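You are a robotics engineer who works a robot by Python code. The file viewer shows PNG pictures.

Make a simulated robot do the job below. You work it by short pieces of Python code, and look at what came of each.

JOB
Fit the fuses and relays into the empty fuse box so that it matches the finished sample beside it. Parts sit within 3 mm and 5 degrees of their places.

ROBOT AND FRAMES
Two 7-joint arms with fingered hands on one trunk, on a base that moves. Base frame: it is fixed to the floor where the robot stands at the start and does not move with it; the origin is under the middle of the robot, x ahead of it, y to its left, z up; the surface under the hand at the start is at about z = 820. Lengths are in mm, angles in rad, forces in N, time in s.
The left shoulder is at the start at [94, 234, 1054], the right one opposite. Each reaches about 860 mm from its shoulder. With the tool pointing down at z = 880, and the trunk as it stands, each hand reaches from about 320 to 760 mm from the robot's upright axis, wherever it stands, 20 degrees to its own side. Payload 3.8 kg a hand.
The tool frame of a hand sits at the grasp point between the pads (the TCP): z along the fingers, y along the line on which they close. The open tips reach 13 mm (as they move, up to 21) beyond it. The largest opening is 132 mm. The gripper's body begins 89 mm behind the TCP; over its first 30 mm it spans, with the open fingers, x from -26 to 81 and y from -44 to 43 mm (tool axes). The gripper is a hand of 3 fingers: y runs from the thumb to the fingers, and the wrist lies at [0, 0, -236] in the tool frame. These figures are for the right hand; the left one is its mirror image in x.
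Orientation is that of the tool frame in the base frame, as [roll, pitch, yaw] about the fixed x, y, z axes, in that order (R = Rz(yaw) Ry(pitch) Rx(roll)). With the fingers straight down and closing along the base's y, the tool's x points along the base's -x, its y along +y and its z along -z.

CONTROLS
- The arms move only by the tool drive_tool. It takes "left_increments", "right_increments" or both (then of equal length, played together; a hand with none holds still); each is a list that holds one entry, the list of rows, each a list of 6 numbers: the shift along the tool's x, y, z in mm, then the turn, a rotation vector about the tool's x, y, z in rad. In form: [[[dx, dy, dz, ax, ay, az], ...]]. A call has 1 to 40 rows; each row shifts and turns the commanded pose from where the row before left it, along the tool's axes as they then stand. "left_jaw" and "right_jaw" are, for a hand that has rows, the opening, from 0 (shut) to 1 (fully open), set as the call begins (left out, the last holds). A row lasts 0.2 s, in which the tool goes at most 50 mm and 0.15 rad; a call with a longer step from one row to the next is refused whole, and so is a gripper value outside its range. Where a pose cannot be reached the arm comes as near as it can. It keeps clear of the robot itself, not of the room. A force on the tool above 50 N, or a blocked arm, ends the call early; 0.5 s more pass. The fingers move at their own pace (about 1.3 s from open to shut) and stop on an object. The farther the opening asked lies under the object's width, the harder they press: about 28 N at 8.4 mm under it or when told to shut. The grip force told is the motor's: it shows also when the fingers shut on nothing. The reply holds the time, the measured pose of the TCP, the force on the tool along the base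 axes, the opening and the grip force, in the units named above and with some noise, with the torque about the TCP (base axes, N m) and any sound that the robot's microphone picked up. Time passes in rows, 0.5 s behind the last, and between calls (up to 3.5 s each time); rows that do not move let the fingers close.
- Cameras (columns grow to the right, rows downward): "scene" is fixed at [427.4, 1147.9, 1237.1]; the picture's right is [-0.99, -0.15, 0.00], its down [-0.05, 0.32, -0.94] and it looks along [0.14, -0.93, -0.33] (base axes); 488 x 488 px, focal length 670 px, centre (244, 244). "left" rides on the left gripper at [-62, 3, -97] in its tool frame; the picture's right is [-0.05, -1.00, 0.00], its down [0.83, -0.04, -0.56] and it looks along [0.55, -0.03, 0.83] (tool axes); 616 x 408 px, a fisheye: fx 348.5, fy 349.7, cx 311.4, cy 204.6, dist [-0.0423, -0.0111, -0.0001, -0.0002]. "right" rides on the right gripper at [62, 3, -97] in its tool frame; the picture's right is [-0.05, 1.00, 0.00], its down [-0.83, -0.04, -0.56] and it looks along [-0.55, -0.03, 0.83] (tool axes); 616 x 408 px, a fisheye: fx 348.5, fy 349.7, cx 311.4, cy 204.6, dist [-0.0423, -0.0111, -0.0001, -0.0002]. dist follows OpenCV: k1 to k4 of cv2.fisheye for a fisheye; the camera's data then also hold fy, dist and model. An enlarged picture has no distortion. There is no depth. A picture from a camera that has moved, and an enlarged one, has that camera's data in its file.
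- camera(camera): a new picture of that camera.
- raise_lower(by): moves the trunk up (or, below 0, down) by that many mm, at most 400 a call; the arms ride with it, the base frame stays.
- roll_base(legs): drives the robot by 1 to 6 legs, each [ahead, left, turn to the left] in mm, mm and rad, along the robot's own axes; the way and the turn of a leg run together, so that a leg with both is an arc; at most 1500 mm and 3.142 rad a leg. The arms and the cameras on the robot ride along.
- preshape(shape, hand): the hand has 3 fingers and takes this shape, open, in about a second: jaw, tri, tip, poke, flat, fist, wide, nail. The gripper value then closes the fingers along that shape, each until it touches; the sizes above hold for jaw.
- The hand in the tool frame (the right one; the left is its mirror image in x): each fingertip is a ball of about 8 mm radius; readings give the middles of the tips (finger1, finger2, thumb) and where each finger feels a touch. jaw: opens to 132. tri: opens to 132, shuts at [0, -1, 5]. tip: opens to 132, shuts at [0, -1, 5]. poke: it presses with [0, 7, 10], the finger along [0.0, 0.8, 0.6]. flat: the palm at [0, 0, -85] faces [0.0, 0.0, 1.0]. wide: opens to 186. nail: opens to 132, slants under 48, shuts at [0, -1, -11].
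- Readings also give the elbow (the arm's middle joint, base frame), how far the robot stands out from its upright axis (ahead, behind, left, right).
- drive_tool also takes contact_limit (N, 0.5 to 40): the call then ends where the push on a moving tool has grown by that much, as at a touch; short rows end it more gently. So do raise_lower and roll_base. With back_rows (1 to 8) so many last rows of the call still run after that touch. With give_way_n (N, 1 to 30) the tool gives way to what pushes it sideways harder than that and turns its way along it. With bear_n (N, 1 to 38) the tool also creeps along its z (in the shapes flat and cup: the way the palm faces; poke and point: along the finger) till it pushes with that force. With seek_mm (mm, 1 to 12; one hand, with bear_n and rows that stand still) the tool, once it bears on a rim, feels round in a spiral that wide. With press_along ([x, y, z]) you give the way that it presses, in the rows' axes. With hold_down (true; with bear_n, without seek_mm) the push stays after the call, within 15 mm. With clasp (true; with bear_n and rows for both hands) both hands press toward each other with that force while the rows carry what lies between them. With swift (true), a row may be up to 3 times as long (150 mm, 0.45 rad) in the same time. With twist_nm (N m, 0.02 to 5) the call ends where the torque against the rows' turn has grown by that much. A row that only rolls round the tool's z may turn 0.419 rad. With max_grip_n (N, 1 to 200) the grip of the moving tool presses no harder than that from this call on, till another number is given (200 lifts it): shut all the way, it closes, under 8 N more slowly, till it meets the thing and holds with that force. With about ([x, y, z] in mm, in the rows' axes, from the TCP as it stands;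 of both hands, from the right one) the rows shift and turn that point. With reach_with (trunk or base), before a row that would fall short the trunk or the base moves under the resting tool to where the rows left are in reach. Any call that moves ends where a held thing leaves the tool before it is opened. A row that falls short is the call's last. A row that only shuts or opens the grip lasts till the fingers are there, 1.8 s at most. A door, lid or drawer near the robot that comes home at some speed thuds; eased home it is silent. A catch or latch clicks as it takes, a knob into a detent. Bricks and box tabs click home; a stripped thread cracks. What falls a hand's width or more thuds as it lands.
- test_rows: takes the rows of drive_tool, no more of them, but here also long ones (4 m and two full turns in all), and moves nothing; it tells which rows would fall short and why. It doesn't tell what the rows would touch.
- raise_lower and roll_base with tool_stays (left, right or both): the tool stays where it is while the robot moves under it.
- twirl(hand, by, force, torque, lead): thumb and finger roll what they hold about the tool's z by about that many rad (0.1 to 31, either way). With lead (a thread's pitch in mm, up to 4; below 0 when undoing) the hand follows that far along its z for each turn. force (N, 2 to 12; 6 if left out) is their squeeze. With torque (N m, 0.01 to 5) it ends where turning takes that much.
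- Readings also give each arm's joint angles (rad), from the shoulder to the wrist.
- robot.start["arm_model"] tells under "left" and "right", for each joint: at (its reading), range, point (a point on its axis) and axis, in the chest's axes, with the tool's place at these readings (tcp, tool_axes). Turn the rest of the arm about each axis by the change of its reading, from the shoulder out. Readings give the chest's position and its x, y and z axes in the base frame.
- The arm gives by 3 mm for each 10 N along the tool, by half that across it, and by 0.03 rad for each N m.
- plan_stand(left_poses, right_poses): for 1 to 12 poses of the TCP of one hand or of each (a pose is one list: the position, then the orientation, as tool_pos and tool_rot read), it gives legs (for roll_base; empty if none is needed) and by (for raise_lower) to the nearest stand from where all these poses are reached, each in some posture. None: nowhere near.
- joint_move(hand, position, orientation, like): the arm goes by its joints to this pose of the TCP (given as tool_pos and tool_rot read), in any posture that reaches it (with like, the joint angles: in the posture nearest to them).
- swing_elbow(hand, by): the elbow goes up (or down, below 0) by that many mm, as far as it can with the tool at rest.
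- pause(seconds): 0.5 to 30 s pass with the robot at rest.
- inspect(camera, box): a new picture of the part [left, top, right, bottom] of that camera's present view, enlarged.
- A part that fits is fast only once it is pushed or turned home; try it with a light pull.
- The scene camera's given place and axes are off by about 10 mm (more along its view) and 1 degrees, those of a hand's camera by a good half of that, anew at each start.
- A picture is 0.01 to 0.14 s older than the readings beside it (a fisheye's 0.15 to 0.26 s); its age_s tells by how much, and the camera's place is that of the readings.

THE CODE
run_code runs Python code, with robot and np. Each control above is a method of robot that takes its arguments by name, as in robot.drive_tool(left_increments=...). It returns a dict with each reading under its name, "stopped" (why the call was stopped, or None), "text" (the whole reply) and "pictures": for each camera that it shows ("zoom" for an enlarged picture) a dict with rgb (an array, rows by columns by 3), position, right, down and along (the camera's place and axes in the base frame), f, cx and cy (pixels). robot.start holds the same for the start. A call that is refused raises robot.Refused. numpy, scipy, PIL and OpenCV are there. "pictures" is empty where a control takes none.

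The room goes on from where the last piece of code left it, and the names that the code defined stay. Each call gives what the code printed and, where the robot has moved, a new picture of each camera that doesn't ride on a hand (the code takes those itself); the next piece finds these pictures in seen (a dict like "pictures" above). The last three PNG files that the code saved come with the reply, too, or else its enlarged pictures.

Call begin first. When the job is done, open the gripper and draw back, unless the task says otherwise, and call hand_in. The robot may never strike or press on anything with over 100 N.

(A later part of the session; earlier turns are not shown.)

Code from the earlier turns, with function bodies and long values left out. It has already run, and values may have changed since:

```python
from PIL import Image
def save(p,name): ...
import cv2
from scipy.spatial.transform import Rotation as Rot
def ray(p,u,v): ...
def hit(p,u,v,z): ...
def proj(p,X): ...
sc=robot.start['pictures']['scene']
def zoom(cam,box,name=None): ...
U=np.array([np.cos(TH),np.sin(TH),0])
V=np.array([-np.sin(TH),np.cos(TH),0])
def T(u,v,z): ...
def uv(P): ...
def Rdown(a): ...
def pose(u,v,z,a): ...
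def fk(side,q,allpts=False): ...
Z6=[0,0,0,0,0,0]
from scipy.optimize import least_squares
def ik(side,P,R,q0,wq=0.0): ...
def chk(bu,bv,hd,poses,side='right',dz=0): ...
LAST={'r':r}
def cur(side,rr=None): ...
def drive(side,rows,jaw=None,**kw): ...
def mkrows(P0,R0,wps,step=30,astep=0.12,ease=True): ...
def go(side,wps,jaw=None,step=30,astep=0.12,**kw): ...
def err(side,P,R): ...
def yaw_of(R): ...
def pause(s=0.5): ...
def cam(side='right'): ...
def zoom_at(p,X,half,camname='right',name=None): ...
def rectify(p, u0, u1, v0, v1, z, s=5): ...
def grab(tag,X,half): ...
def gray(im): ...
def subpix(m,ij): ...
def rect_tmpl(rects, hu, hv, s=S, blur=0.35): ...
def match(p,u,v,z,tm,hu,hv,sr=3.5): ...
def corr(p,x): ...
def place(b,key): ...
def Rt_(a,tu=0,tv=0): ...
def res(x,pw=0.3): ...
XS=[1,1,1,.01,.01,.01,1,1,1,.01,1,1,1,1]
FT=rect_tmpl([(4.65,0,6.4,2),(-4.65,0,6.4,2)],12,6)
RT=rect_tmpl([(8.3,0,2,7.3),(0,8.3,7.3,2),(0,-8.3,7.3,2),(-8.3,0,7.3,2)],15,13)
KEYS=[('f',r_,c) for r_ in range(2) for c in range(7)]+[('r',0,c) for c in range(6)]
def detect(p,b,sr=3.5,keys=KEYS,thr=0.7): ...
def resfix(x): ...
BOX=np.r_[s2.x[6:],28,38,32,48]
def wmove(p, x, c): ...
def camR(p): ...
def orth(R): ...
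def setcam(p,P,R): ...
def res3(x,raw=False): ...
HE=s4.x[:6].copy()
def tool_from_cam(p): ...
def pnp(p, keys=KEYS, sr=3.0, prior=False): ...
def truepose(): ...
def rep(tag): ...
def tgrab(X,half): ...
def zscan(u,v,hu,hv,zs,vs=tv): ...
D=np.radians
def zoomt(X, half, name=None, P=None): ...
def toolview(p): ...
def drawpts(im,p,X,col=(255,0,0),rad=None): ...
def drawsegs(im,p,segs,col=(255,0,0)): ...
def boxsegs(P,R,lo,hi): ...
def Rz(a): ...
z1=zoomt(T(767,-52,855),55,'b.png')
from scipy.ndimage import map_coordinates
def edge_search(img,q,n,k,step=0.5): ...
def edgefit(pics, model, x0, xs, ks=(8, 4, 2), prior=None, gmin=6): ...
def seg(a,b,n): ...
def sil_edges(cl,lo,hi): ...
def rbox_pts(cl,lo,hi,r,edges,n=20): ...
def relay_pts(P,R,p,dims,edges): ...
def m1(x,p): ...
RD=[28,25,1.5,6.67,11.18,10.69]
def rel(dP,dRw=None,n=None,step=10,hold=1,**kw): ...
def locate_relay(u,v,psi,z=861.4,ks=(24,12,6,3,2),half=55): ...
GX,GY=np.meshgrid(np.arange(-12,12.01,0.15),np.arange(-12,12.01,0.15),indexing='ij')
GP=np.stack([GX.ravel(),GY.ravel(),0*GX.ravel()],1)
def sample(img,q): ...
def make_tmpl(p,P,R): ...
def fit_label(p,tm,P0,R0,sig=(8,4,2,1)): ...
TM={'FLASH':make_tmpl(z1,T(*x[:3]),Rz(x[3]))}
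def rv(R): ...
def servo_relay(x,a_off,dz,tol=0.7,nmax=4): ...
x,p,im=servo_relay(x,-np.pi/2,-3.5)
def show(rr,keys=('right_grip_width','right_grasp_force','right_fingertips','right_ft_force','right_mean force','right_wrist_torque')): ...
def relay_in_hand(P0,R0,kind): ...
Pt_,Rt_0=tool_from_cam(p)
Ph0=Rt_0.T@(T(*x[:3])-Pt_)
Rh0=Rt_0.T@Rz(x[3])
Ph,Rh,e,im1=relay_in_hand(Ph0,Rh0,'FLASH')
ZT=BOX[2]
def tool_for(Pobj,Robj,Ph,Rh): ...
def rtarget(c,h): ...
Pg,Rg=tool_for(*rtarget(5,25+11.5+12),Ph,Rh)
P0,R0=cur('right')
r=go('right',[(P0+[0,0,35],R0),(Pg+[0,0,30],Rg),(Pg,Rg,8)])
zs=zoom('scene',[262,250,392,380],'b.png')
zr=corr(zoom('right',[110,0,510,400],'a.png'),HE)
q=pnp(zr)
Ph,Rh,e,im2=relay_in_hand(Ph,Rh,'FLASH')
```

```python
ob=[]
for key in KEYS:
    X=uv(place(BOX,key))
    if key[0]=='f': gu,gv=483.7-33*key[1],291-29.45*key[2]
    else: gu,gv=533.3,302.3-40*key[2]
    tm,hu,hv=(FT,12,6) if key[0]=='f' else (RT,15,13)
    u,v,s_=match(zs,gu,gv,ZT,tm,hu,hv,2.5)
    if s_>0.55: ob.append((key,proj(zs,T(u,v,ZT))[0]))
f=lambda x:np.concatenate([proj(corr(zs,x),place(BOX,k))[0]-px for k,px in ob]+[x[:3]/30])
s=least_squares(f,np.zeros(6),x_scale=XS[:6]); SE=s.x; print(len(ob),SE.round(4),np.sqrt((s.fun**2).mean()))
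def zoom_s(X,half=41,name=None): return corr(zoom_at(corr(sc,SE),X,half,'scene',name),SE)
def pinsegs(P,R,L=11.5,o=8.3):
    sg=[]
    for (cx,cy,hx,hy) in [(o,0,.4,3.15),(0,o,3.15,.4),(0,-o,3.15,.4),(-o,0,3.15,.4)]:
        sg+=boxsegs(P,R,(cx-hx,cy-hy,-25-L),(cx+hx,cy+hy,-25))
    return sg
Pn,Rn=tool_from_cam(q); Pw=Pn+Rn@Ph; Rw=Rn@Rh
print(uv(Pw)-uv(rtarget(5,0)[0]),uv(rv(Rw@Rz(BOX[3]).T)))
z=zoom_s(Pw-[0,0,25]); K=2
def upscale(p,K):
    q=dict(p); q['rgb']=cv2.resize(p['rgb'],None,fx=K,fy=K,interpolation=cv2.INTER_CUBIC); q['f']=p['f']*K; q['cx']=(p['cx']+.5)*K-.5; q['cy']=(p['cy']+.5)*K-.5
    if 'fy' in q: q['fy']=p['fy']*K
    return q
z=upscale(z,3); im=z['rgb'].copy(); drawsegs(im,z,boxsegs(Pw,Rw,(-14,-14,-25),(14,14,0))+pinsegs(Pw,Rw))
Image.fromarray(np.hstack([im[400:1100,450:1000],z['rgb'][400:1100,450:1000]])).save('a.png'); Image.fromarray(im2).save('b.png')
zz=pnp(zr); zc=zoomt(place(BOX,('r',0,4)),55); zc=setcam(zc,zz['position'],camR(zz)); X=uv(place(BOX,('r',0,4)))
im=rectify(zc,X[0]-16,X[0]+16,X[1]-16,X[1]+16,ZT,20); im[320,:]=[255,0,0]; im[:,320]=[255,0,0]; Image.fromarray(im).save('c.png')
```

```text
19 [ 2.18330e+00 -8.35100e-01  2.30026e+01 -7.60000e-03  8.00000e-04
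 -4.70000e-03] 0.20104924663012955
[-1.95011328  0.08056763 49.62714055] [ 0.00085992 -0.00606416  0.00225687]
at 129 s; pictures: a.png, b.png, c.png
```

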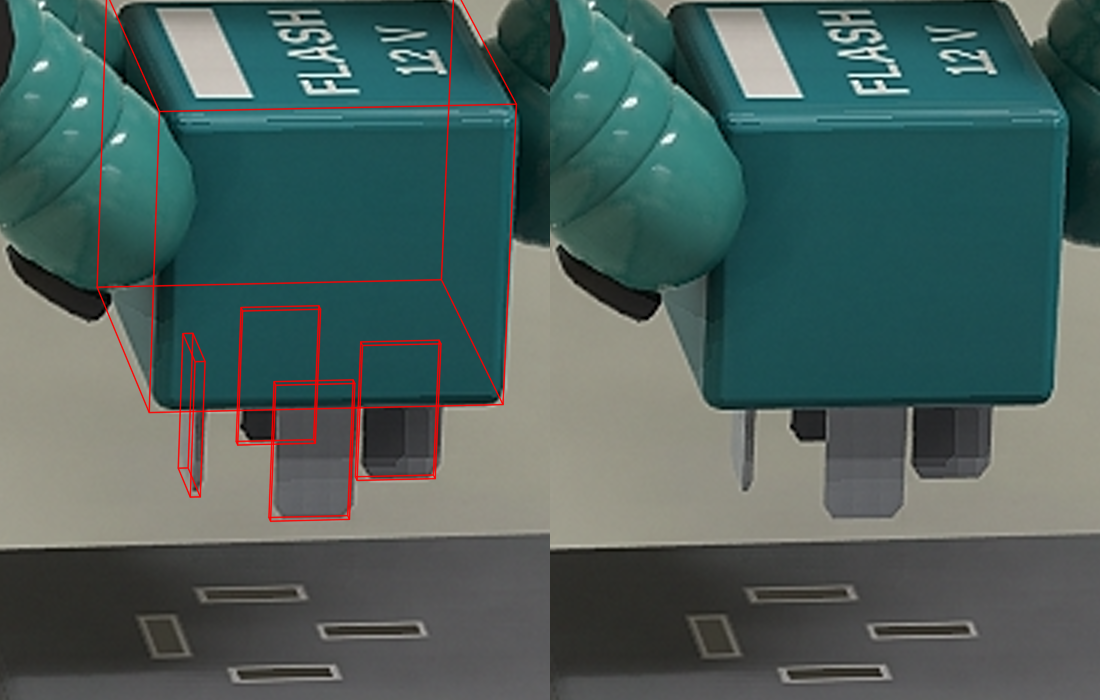

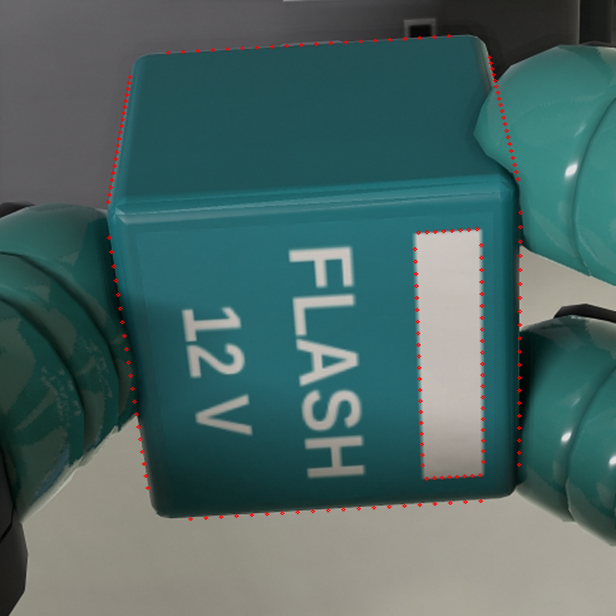

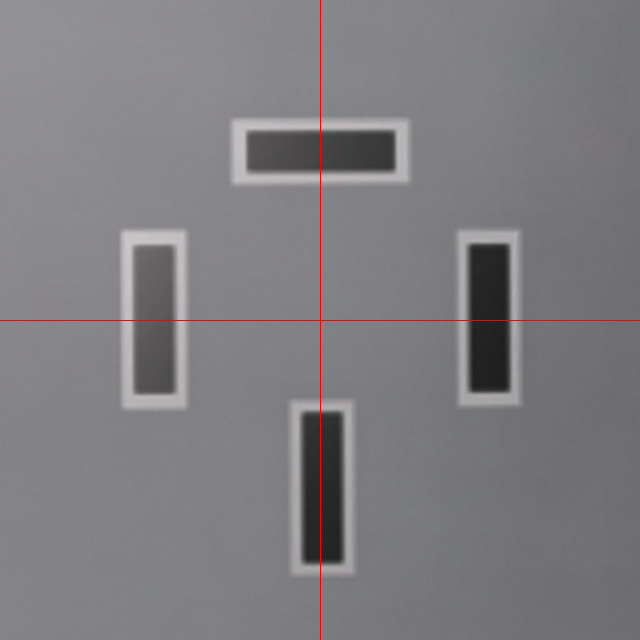

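```python
HELD=dict(P=Ph,R=Rh,kind='FLASH')
def handpose(box=(110,0,510,400),keys=KEYS):
    zr=corr(zoom('right',box),HE); q=pnp(zr,keys=keys); return tool_from_cam(q)+(q,)
def rstate(c,remeasure=True,keys=KEYS):
    if remeasure:
        HELD['P'],HELD['R'],e,HELD['im']=relay_in_hand(HELD['P'],HELD['R'],HELD['kind'])
    Pn,Rn,q=handpose(keys=keys); Pw=Pn+Rn@HELD['P']; Rw=Rn@HELD['R']
    tip=Pw+Rw@np.array([0,0,-36.2]); e=tip-rtarget(c,0)[0]; er=rv(Rw@Rz(BOX[3]).T)
    print('  tip err',uv(e).round(2),'rot',(uv(er)*1000).round(0),'n',q['n'],round(q['rms'],2),'F',LAST['r'].get('right_mean force') or LAST['r']['right_ft_force'])
    return e,er,tip,Pn
def servo(state,h,tol=0.35,rtol=0.012,nmax=8,htol=0.9,gain=0.8):
    for i in range(nmax):
        e,er,tip,Pn=state(i==0)
        if abs(e@U)<tol and abs(e@V)<tol and abs(e[2]-h)<htol and np.linalg.norm(er)<rtol: return True
        d=-(e-[0,0,h]); dr=-er if np.linalg.norm(er)>rtol*0.7 else np.zeros(3)
        if np.linalg.norm(d)<2.5: d*=gain
        d=d-np.cross(dr,tip-Pn)
        rel(d,dr,step=4,hold=2)
    return False
print(servo(lambda m:rstate(5,m),6,tol=0.8))
print(servo(lambda m:rstate(5,m),2.0))
```

```text
tip err [-1.73  0.11 13.43] rot [ 1. -6.  2.] n 6 0.03 F [-0.19, 0.05, -0.28]
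  tip err [-0.68 -0.23  5.93] rot [-1. -6.  2.] n 6 0.04 F [0.02, -0.38, -0.26]
True
  tip err [-0.55 -0.22  5.44] rot [ -0. -41.   2.] n 6 0.04 F [0.02, -0.38, -0.26]
  tip err [ 0.45 -0.52  2.28] rot [-6. -5.  3.] n 6 0.05 F [0.13, -0.05, 0.06]
  tip err [-0.48 -0.74  1.91] rot [-4. -5.  2.] n 6 0.04 F [0.1, -0.26, -0.35]
  tip err [ 0.42 -0.5   1.98] rot [-5. -5.  2.] n 6 0.04 F [0.31, -0.19, -0.02]
  tip err [-0.34  0.42  1.81] rot [-6. -5.  2.] n 6 0.04 F [0.21, -0.09, -0.16]
  tip err [0.53 0.52 1.73] rot [-6. -4.  2.] n 6 0.05 F [0.06, 0.0, -0.22]
  tip err [ 0.53 -0.63  1.69] rot [-5. -6.  3.] n 6 0.05 F [-0.02, 0.05, 0.06]
  tip err [-0.42 -0.54  2.66] rot [-5. -6.  2.] n 6 0.05 F [-0.33, 0.39, -0.58]
False
at 136 s; pictures: scene, 242_zoom.png, 244_zoom.png, 246_zoom.png
```

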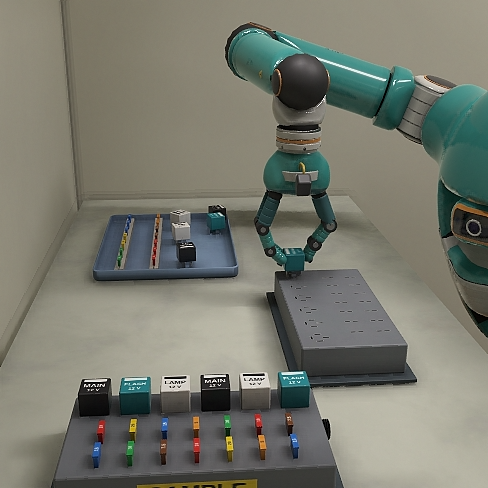

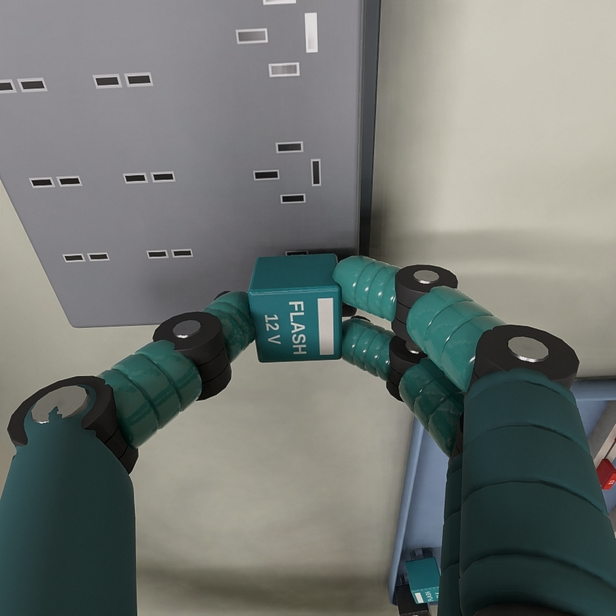

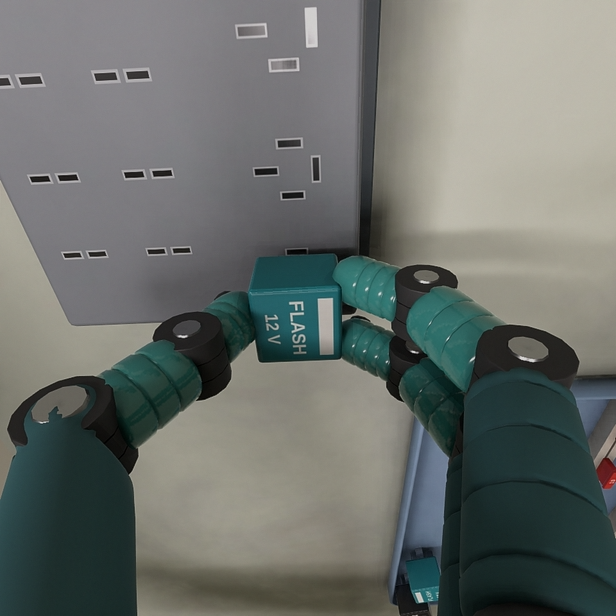

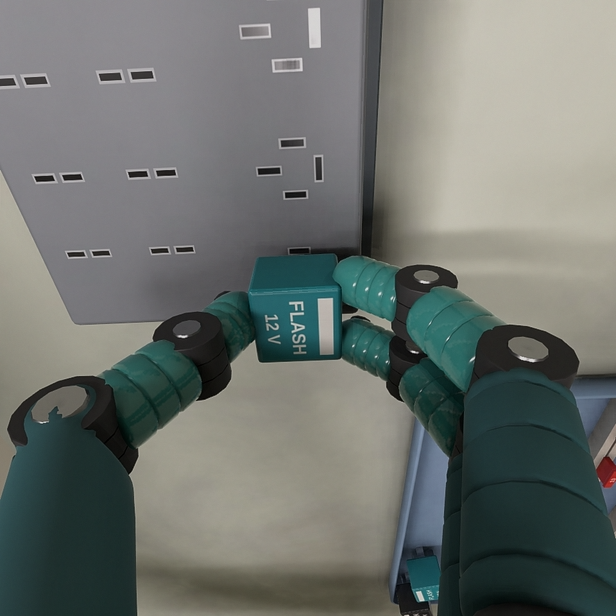

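```python
def sideview(Pw,Rw,segs,name,dz=-25):
    z=upscale(zoom_s(Pw+[0,0,dz]),3); im=z['rgb'].copy(); drawsegs(im,z,segs); c=proj(z,Pw+[0,0,dz])[0].astype(int)
    sl=(slice(max(c[1]-330,0),c[1]+330),slice(max(c[0]-280,0),c[0]+280))
    Image.fromarray(np.hstack([im[sl],z['rgb'][sl]])).save(name)
def relside(name):
    Pn,Rn,q=handpose(); Pw=Pn+Rn@HELD['P']; Rw=Rn@HELD['R']
    sideview(Pw,Rw,boxsegs(Pw,Rw,(-14,-14,-25),(14,14,0))+pinsegs(Pw,Rw,11.2,8.4),name)
e,er,tip,Pn=rstate(5); print(HELD['P'],rv(HELD['R']@Rh0.T)); Image.fromarray(HELD['im']).save('a.png'); relside('b.png')
r=rel(-e*[0.5,0.5,0]+[0,0,-6],step=1,hold=0,contact_limit=4); show(r); pause(0.5)
e,er,tip,Pn=rstate(5); relside('c.png')
```

```text
tip err [ 0.63 -0.72  1.58] rot [-9. -3.  1.] n 6 0.06 F [0.28, 0.85, -0.24]
[ 0.13732627 -0.23684549 -3.78821655] [ 0.00233909 -0.00014006  0.00644561]
{'grip_width': 23.6, 'grasp_force': 25.0, 'fingertips': [[11.5, 18.9, 4.8], [-12.1, 19.0, 3.7], [0.0, -20.1, 3.9]], 'ft_force': [1.1, -1.0, 3.1], 'mean force': None, 'wrist_torque': [0.0, -0.03, 0.02]} ['right_touch: [[12.5, 14.3, 5.4], [-12.2, 14.5, 4.4], [0.1, -14.5, 3.8]]']
  tip err [ 0.07 -0.03 -3.19] rot [-22.  -3.  -0.] n 6 0.04 F [0.78, -0.4, 3.31]
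at 138 s; pictures: scene, a.png, b.png, c.png
```

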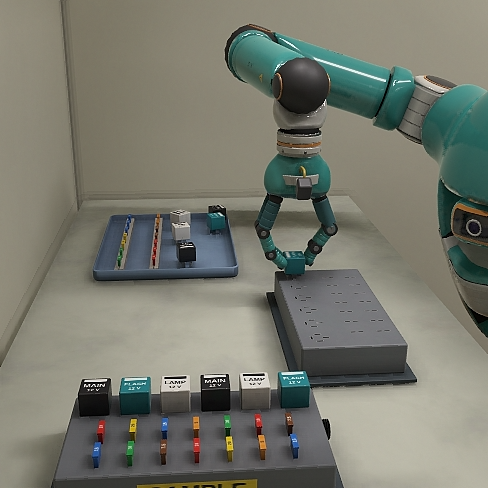

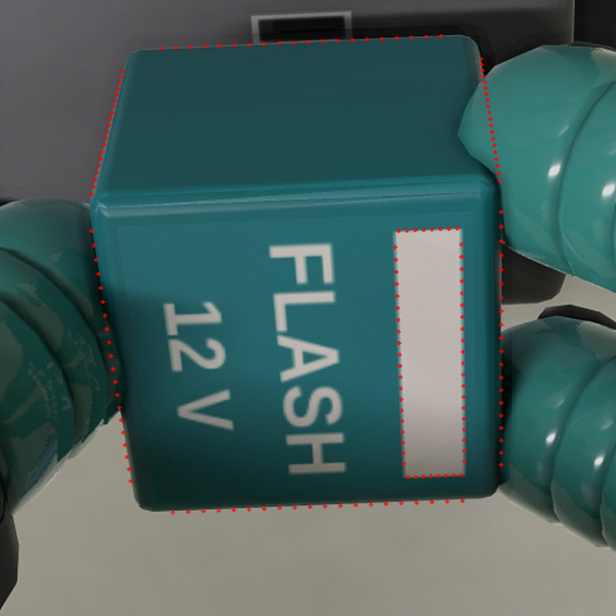

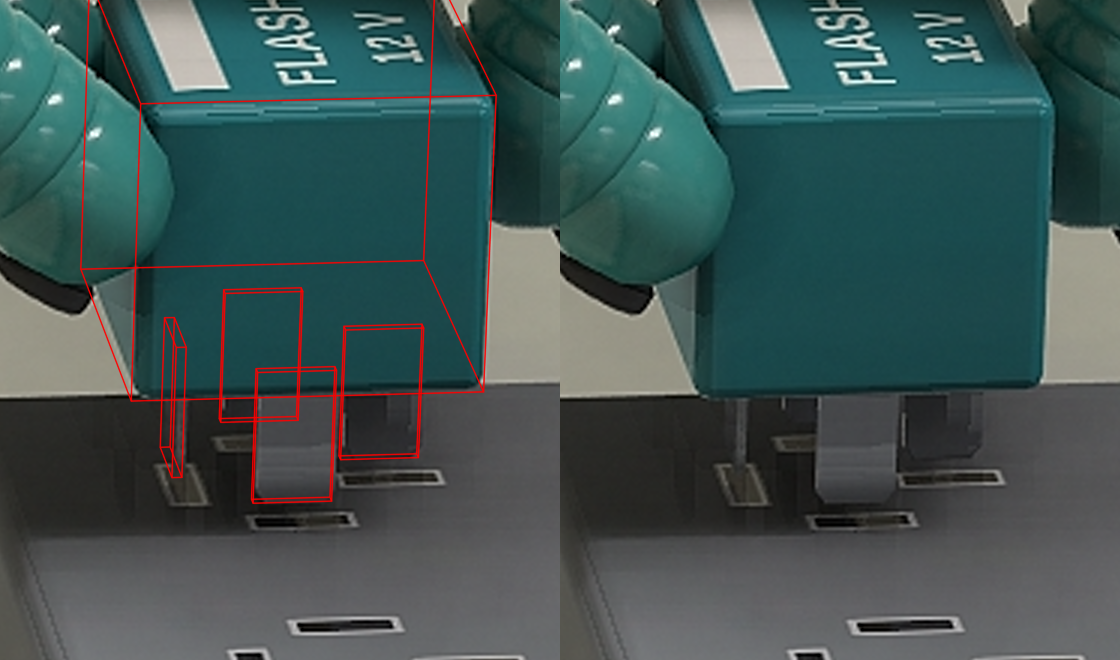

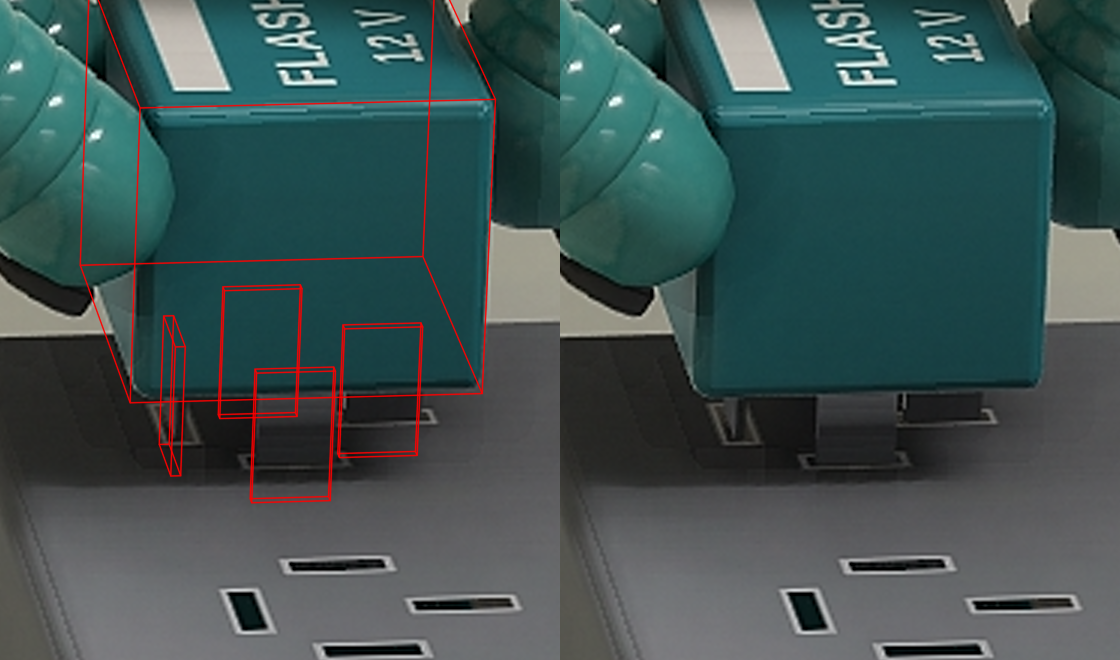

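```python
for i in range(6):
    r=rel([-0.0,0,-2.5]-np.array([e[0],e[1],0])*0,step=0.9,hold=2,contact_limit=20)
    e,er,tip,Pn=rstate(5); print([l for l in r['text'].split('\n') if 'sound' in l or 'click' in l or 'hear' in l], HELD['P'].round(2))
    F=r.get('right_mean force') or r['right_ft_force']
    if F[2]>22 or e[2]<-10.9: break
print(r['text']); relside('c.png')
```

```text
tip err [ 0.11 -0.02 -4.23] rot [-37.   4.  -0.] n 6 0.05 F [-0.77, -1.27, 5.47]
[] [ 0.28 -0.17 -4.21]
  tip err [ 0.07 -0.06 -5.6 ] rot [-38.  -8.  -1.] n 6 0.06 F [0.77, -0.42, 7.74]
[] [ 0.3  -0.12 -4.42]
  tip err [ 0.06 -0.1  -6.87] rot [-46.  -2.   1.] n 6 0.07 F [0.21, -0.56, 10.32]
[] [ 0.33  0.02 -4.95]
  tip err [ 0.08 -0.09 -6.97] rot [-46.   3.   1.] n 6 0.08 F [1.09, -2.02, 13.42]
[] [ 0.32  0.03 -4.89]
  tip err [ 0.09 -0.1  -7.23] rot [-48.   2.   1.] n 6 0.1 F [0.55, -2.71, 17.28]
[] [ 0.3  -0.01 -5.18]
  tip err [  0.05  -0.18 -10.66] rot [-38.  11.   1.] n 5 0.06 F [0.49, -3.48, 15.18]
['heard: snap'] [ 0.19  0.63 -5.27]
time: 145.5
left_tool_pos: [221.6, 660.6, 1031.3]
left_tool_rot: [3.141, 0.003, -2.707]
left_ft_force: [-0.4, -0.3, -0.3]
left_mean force: [0.1, -0.14, -0.06]
left_wrist_torque: [0.01, -0.04, -0.04]
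left_grip_width: 131.4
left_grasp_force: 0.1
left_shape: jaw
left_fingertips: [[-12.0, 74.3, 4.2], [11.9, 74.4, 4.6], [-0.6, -75.4, 3.5]]
left_joint angles: [1.74, 2.194, -0.864, 1.916, -1.063, 1.836, -1.246]
left_elbow: [-56.9, 603.6, 1174.9]
right_tool_pos: [491.7, 239.7, 888.0]
right_tool_rot: [3.138, 0.005, 1.812]
right_ft_force: [1.0, -2.5, 15.3]
right_mean force: [0.49, -3.48, 15.18]
right_wrist_torque: [-0.05, -0.05, -0.01]
right_grip_width: 25.7
right_grasp_force: 24.8
right_shape: jaw
right_fingertips: [[12.1, 19.8, 3.6], [-11.9, 18.8, 4.3], [-0.2, -18.6, 3.1]]
right_touch: [[11.8, 15.3, 3.6], [-12.6, 14.5, 4.3], [-0.1, -12.9, 3.3]]
right_joint angles: [2.267, 0.881, -1.435, 1.997, 1.826, -1.464, 1.784]
right_elbow: [595.5, -39.9, 1149.5]
right joints allow a turn about the tool's z of: [1.222, -4.712]
trunk travel left (down, up): [-350.0, 132.0]
robot x, y, heading: [104.8, 91.1, 0.433]
stands out: [476.0, 280.0, 606.0, 382.0]
chest position: [147.6, 109.7, 1049.1]
chest axes: [[0.7935, 0.3671, -0.4854], [-0.4197, 0.9076, 0.0002], [0.4406, 0.2036, 0.8743]]
heard: snap
at 146 s; pictures: scene, c.png
```

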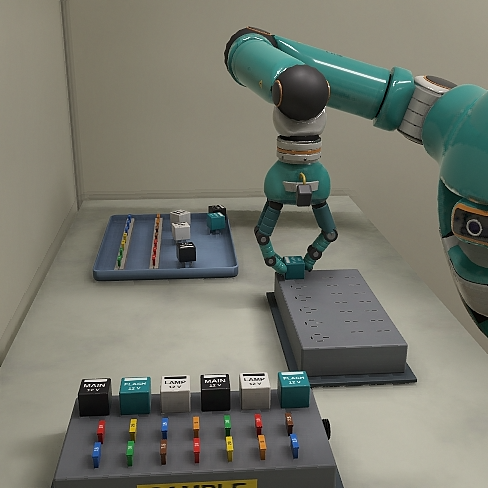

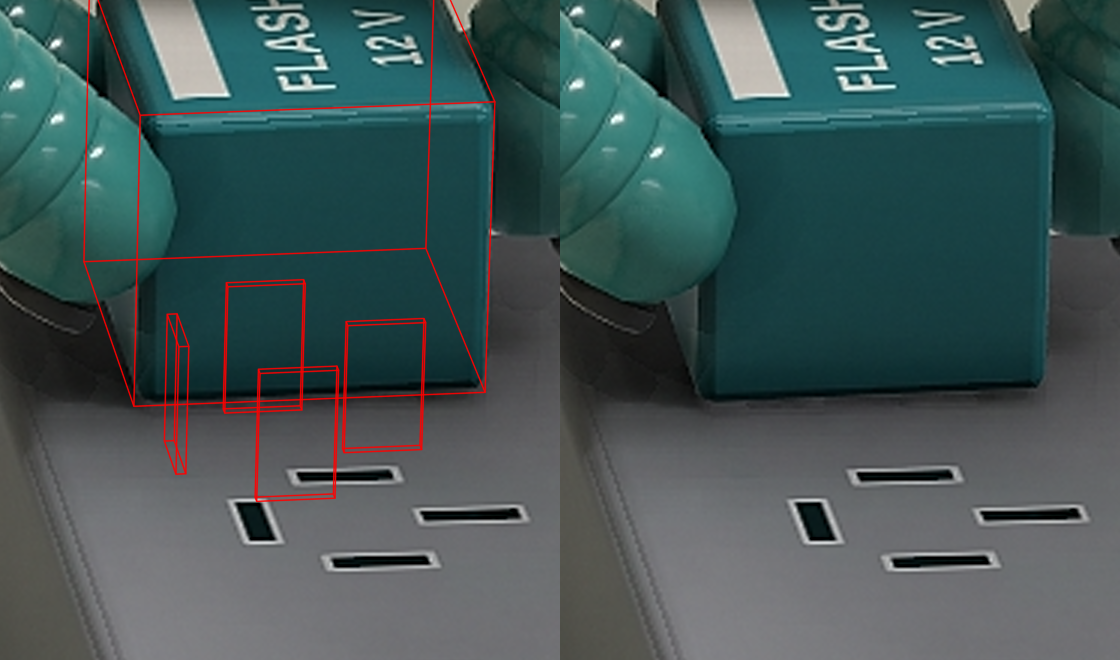

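```python
def heard(rr): return [l for l in rr['text'].split('\n') if l.startswith('heard')]
r=rel(-1.8*V+[0,0,-2],step=0.9,hold=2,contact_limit=10); print(heard(r)); e,er,tip,Pn=rstate(5)
r=rel([0,0,5],step=1.5,hold=2); print(heard(r)); e,er,tip,Pn=rstate(5)
r=drive('right',[Z6]*3,jaw=44/132); print(heard(r)); e,er,tip,Pn=rstate(5); relside('c.png')
r=rel([0,0,40],step=10); print(heard(r))
```

```text
[]
  tip err [  0.06  -0.07 -11.32] rot [-7.  2.  1.] n 5 0.05 F [0.51, -1.95, 16.27]
[]
  tip err [  0.08  -0.05 -11.26] rot [-7.  2.  1.] n 5 0.05 F [-0.75, -4.29, 11.35]
[]
  tip err [ 7.000e-02 -1.000e-02 -1.129e+01] rot [-4.  2.  1.] n 5 0.05 F [-0.01, 0.02, 0.25]
[]
at 152 s; pictures: scene, c.png
```

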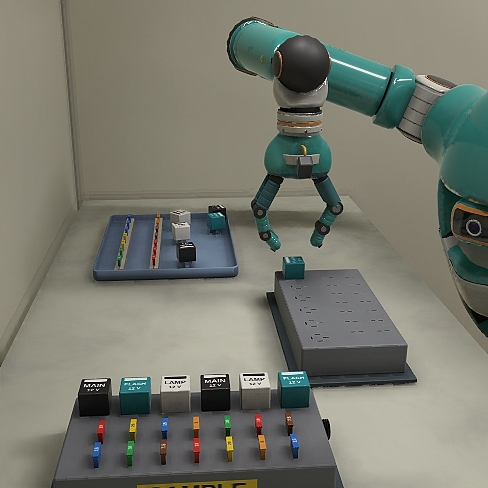

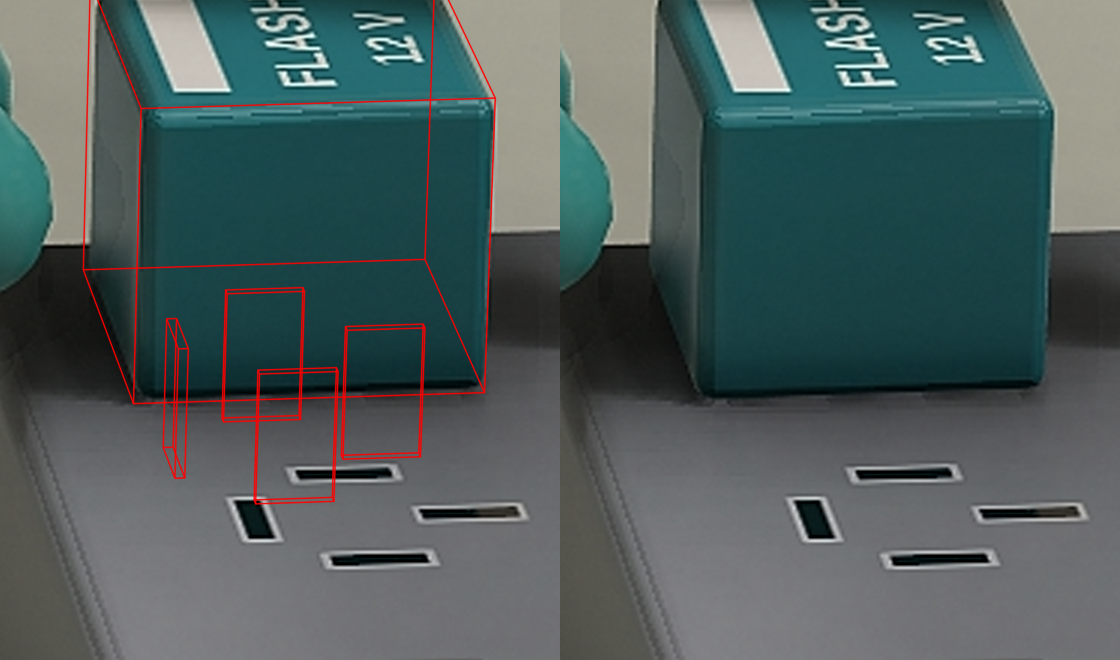

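```python
_gray=gray
def lg(p): return np.log(gray(p['rgb'])+25)
def make_tmpl(p,P,R): return sample(lg(p),proj(p,GP@R.T+P)).reshape(GX.shape)
def fit_label(p,tm,P0,R0,sig=(6,3,1.2),G=None,shape=None,hp=10):
    G=GP if G is None else G; shape=tm.shape
    g=lg(p); x=np.zeros(6)
    for sg in sig:
        t=cv2.GaussianBlur(tm,(0,0),sg)-cv2.GaussianBlur(tm,(0,0),max(hp,2.5*sg)); t=t/t.std()
        def f(x):
            R=R0@Rot.from_rotvec(x[3:]).as_matrix(); a=sample(g,proj(p,G@R.T+P0+x[:3])).reshape(shape)
            a=cv2.GaussianBlur(a,(0,0),sg)-cv2.GaussianBlur(a,(0,0),max(hp,2.5*sg)); return (a/a.std()-t)[::2,::2].ravel()
        def jac(x):
            h=[.03,.03,.03,.002,.002,.002]; return np.stack([(f(x+np.eye(6)[i]*h[i])-f(x-np.eye(6)[i]*h[i]))/2/h[i] for i in range(6)],1)
        s=least_squares(f,x,jac=jac,x_scale=[1,1,1,.05,.05,.05],loss='soft_l1',f_scale=0.3,max_nfev=15); x=s.x
    return P0+x[:3],R0@Rot.from_rotvec(x[3:]).as_matrix(),np.sqrt((s.fun**2).mean())
def travel(P1,a1,R1=None,zs=950,a0=None,jaw=None,endstep=10):
    # up, across with the turn unwrapped, down
    P0,R0=cur('right'); 
    if a0 is None:
        a0=yaw_of(R0); q7=LAST['r']['right_joint angles'][6]
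        a0=a0+2*np.pi*np.round(((-0.2-q7)-a0)/(2*np.pi))
    R1=Rdown(a1) if R1 is None else R1
    A=np.array([P0[0],P0[1],max(zs,P0[2])]); B=np.array([P1[0],P1[1],max(zs,P1[2])])
    wps=[(A,R0,20)] if A[2]-P0[2]>2 else []
    for t in (1/3,2/3): wps.append((A+(B-A)*t,Rdown(a0+(a1-a0)*t)))
    wps.append((B,R1))
    if B[2]-P1[2]>1: wps.append((P1,R1,endstep))
    r=go('right',wps,jaw=jaw,step=35,astep=0.14); pause(0.6); return r
def hover_relay(u,v,psi,aoff=-np.pi/2):
    travel(T(u,v,893),psi+aoff,jaw=48/132)
    x,p,im,q=locate_relay(u,v,psi,ks=(30,30,16,8,4,2),half=58)
    print(x.round(2),np.degrees(x[3]),q,LAST['r']['right_joint angles']); Image.fromarray(im).save('a.png'); return x,q
def grab_relay(x,kind,aoff=-np.pi/2):
    x,p,im=servo_relay(x,aoff,18,tol=1.5,nmax=3)
    x,p,im=servo_relay(x,aoff,-3.5,nmax=5)
    x,p,im,q=locate_relay(x[0],x[1],x[3],x[2],ks=(8,4,2),half=58)
    TM[kind]=make_tmpl(p,T(*x[:3]),Rz(x[3]))
    Pt_,Rt0=tool_from_cam(p); HELD.update(P=Rt0.T@(T(*x[:3])-Pt_),R=Rt0.T@Rz(x[3]),kind=kind); HELD['R0']=HELD['R']
    drive('right',[Z6]*3,jaw=32/132); r=drive('right',[Z6]*3,jaw=0,max_grip_n=25); show(r)
    r=rel([0,0,50],step=8); 
    HELD['P'],HELD['R'],e,im2=relay_in_hand(HELD['P'],HELD['R'],kind); print('lifted',HELD['P'].round(2),(rv(HELD['R']@HELD['R0'].T)*1000).round(1),e,heard(r))
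    Image.fromarray(np.hstack([im,im2])).save('b.png')
x,q=hover_relay(700.3,-233,D(41.5))
```

```text
[ 7.0321e+02 -2.2222e+02  8.6836e+02  1.0000e-02] 0.4001729538783953 0.07605770211261326 [1.977, 1.67, -1.388, 1.702, 1.799, -1.555, -0.038]
at 157 s; pictures: scene, a.png
```

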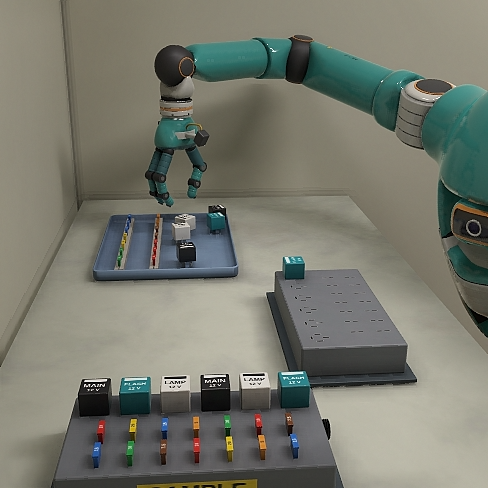

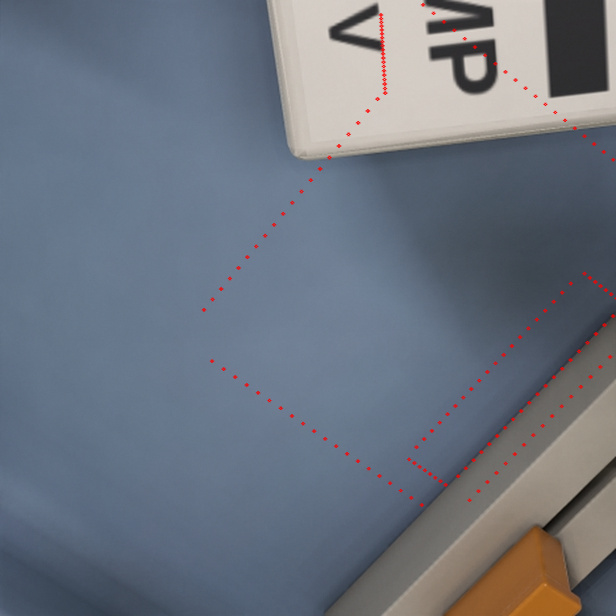

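```python
print(LAST['r']['text']); print(uv(cur('right')[0]),np.degrees(yaw_of(cur('right')[1])))
p=cam(); save(p,'a.png')
zoom('scene',[130,160,240,270],'b.png')
zz=corr(zoom('right',[110,0,510,400]),HE); Image.fromarray(rectify(zz,600,800,-320,-120,861.4,4)).save('c.png')
```

```text
time: 156.6
left_tool_pos: [221.0, 661.0, 1030.7]
left_tool_rot: [3.141, 0.002, -2.707]
left_ft_force: [0.7, -0.3, -0.5]
left_mean force: [-0.19, 0.08, 0.08]
left_wrist_torque: [-0.01, 0.03, 0.0]
left_grip_width: 131.4
left_grasp_force: 0.1
left_shape: jaw
left_fingertips: [[-12.0, 74.3, 4.2], [11.9, 74.4, 4.6], [-0.6, -75.4, 3.5]]
left_joint angles: [1.74, 2.194, -0.864, 1.916, -1.063, 1.836, -1.246]
left_elbow: [-56.9, 603.6, 1174.9]
right_tool_pos: [734.9, -63.9, 893.7]
right_tool_rot: [-3.138, 0.003, 2.526]
right_ft_force: [-0.7, -0.5, 0.7]
right_mean force: [0.21, 0.03, -0.14]
right_wrist_torque: [0.01, -0.02, -0.01]
right_grip_width: 49.1
right_grasp_force: 0.0
right_shape: jaw
right_fingertips: [[11.9, 30.8, 5.5], [-12.1, 31.7, 4.9], [-0.1, -32.5, 4.2]]
right_joint angles: [1.977, 1.67, -1.388, 1.702, 1.799, -1.555, -0.038]
right_elbow: [531.5, -281.4, 1127.8]
trunk travel left (down, up): [-350.0, 132.0]
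robot x, y, heading: [104.8, 91.1, 0.433]
stands out: [575.0, 280.0, 606.0, 591.0]
chest position: [148.2, 110.9, 1049.5]
chest axes: [[0.793, 0.3667, -0.4864], [-0.4198, 0.9076, 0.0], [0.4415, 0.2042, 0.8737]]
[ 699.67749575 -233.69343581  893.7       ] -48.77147848334847
at 157 s; pictures: a.png, b.png, c.png
```

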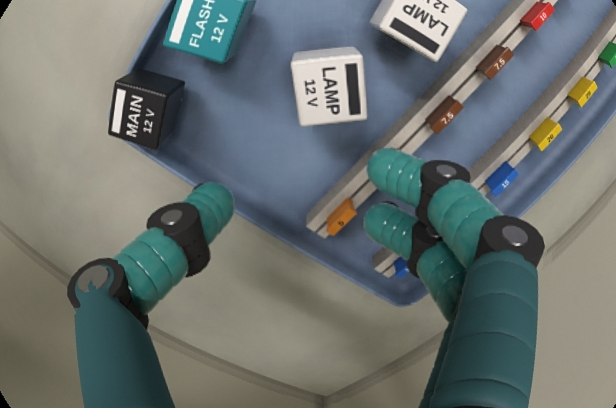

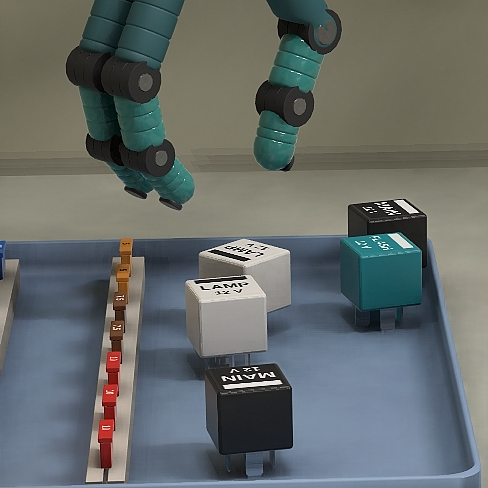

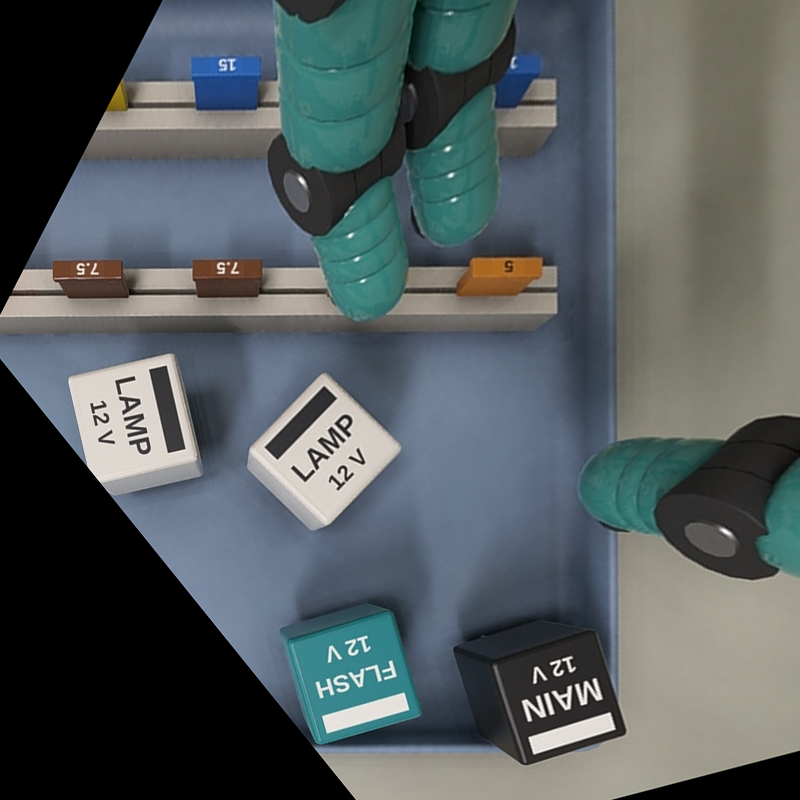

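```python
def hover_relay(u,v,psi,aoff=-np.pi/2,op=46):
    travel(T(u,v,893),psi+aoff,jaw=op/132)
    x,p,im,q=locate_relay(u,v,psi,ks=(30,30,16,8,4,2),half=58)
    print(x.round(2),np.degrees(x[3]),q,LAST['r']['right_joint angles'])
    zz=corr(zoom('right',[110,0,510,400]),HE); im2=zz['rgb'].copy(); drawsegs(im2,zz,boxsegs(T(*x[:3]),Rz(x[3]),(-14,-14,-25),(14,14,0)))
    Image.fromarray(np.hstack([im,im2])).save('a.png'); return x,q
x,q=hover_relay(696.5,-153,D(-78.3),0,op=40)
```

```text
[ 694.94 -154.    862.5    -1.35] -77.29086974689542 0.25955080005948483 [1.995, 1.517, -1.351, 1.758, 1.787, -1.567, 0.689]
at 161 s; pictures: scene, a.png
```

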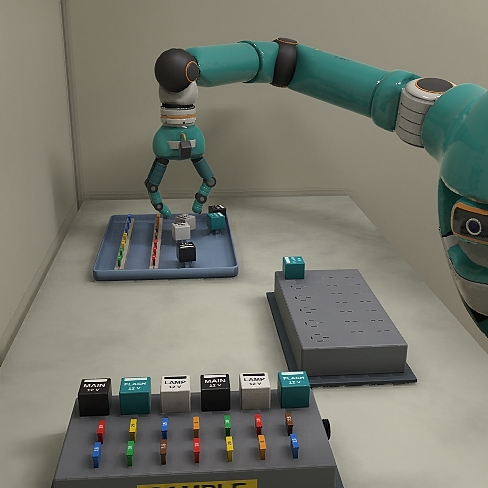

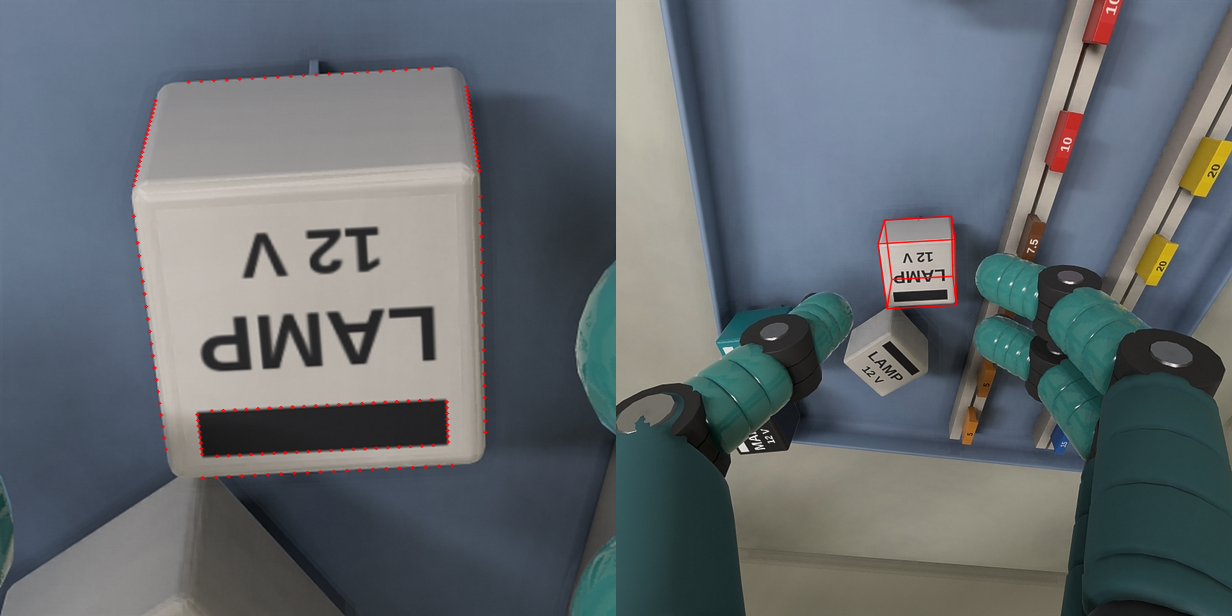

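```python
def grab_relay(x,kind,aoff=-np.pi/2,dz=-3.5):
    x,p,im=servo_relay(x,aoff,18,tol=1.5,nmax=3)
    x,p,im=servo_relay(x,aoff,dz,tol=0.8,nmax=5)
    x,p,im,q=locate_relay(x[0],x[1],x[3],x[2],ks=(8,4,2),half=58)
    assert q<0.6
    TM[kind]=make_tmpl(p,T(*x[:3]),Rz(x[3]))
    Pt_,Rt0=tool_from_cam(p); HELD.update(P=Rt0.T@(T(*x[:3])-Pt_),R=Rt0.T@Rz(x[3]),kind=kind); HELD['R0']=HELD['R']
    drive('right',[Z6]*3,jaw=32/132); r=drive('right',[Z6]*3,jaw=0,max_grip_n=25); show(r)
    r=rel([0,0,50],step=8); 
    HELD['P'],HELD['R'],e,im2=relay_in_hand(HELD['P'],HELD['R'],kind); print('lifted',HELD['P'].round(2),(rv(HELD['R']@HELD['R0'].T)*1000).round(1),e,heard(r))
    Image.fromarray(np.hstack([im,im2])).save('b.png'); assert e<0.3
def servo(state,h,tol=0.35,rtol=0.015,nmax=8,htol=1.0,gain=0.7):
    for i in range(nmax):
        e,er,tip,Pn=state()
        if abs(e@U)<tol and abs(e@V)<tol and abs(e[2]-h)<htol and np.linalg.norm(er)<rtol: return True,e
        if i==nmax-1: break
        d=-(e-[0,0,h]); dr=-er if np.linalg.norm(er)>rtol*0.7 else np.zeros(3)
        if np.linalg.norm(d[:2])<2: d[:2]*=gain
        d=d-np.cross(dr,tip-Pn)
        rel(d,dr,step=4,hold=2)
    return False,e
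def bring_relay(c,a1):
    Pg,Rg=tool_for(*rtarget(c,36.2+16),HELD['P'],HELD['R'])
    travel(Pg,a1,Rg,zs=960,endstep=8)
    servo(lambda:rstate(c),6,tol=1.0,nmax=3)
    ok,e=servo(lambda:rstate(c),2,tol=0.55,nmax=6); return e
grab_relay(x,'LAMP',0,-2.5)
e=bring_relay(2,0); relside('c.png')
```

```text
relay [ 694.93 -154.02  862.45] -77.3 0.26 err [  1.22   1.12 -12.39] [ 0.002 -0.005  0.015]
 relay [ 695.01 -153.17  861.53] -77.3 0.28 err [-0.21  0.68 -0.08] [ 0.001  0.004 -0.003]
 relay [ 695.01 -153.17  861.51] -77.3 0.3 err [ -0.22   0.68 -20.59] [ 0.001  0.004 -0.003]
 relay [ 695.7  -151.78  860.68] -77.5 0.23 err [-0.02  0.11 -1.25] [-0.006 -0.006  0.001]
{'grip_width': 23.2, 'grasp_force': 24.9, 'fingertips': [[12.2, 20.2, 5.5], [-12.5, 20.2, 4.1], [-0.5, -19.1, 3.6]], 'ft_force': [-1.1, -0.9, -0.6], 'mean force': [0.1, -0.04, -0.12], 'wrist_torque': [-0.01, -0.01, -0.04]} ['right_touch: [[10.8, 15.4, 5.3], [-11.9, 14.8, 4.8], [0.6, -13.6, 3.7]]']
lifted [ 0.01  0.62 -1.97] [ 31.8   6.9 -14.3] 0.026976878 []
  tip err [-2.05 -0.9  15.45] rot [-0.  3.  0.] n 9 0.31 F [-0.08, 0.14, -0.23]
  tip err [-0.34  0.1   5.96] rot [1. 2. 1.] n 8 0.06 F [-0.43, -0.09, -0.27]
  tip err [-0.34  0.1   5.96] rot [1. 2. 1.] n 8 0.06 F [-0.43, -0.09, -0.27]
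  tip err [-0.09  1.36  1.49] rot [1. 2. 1.] n 8 0.06 F [-0.12, 0.06, -0.73]
  tip err [-0.23  0.04  1.71] rot [1. 2. 1.] n 8 0.05 F [-0.11, -0.17, -0.36]
at 175 s; pictures: scene, b.png, c.png
```

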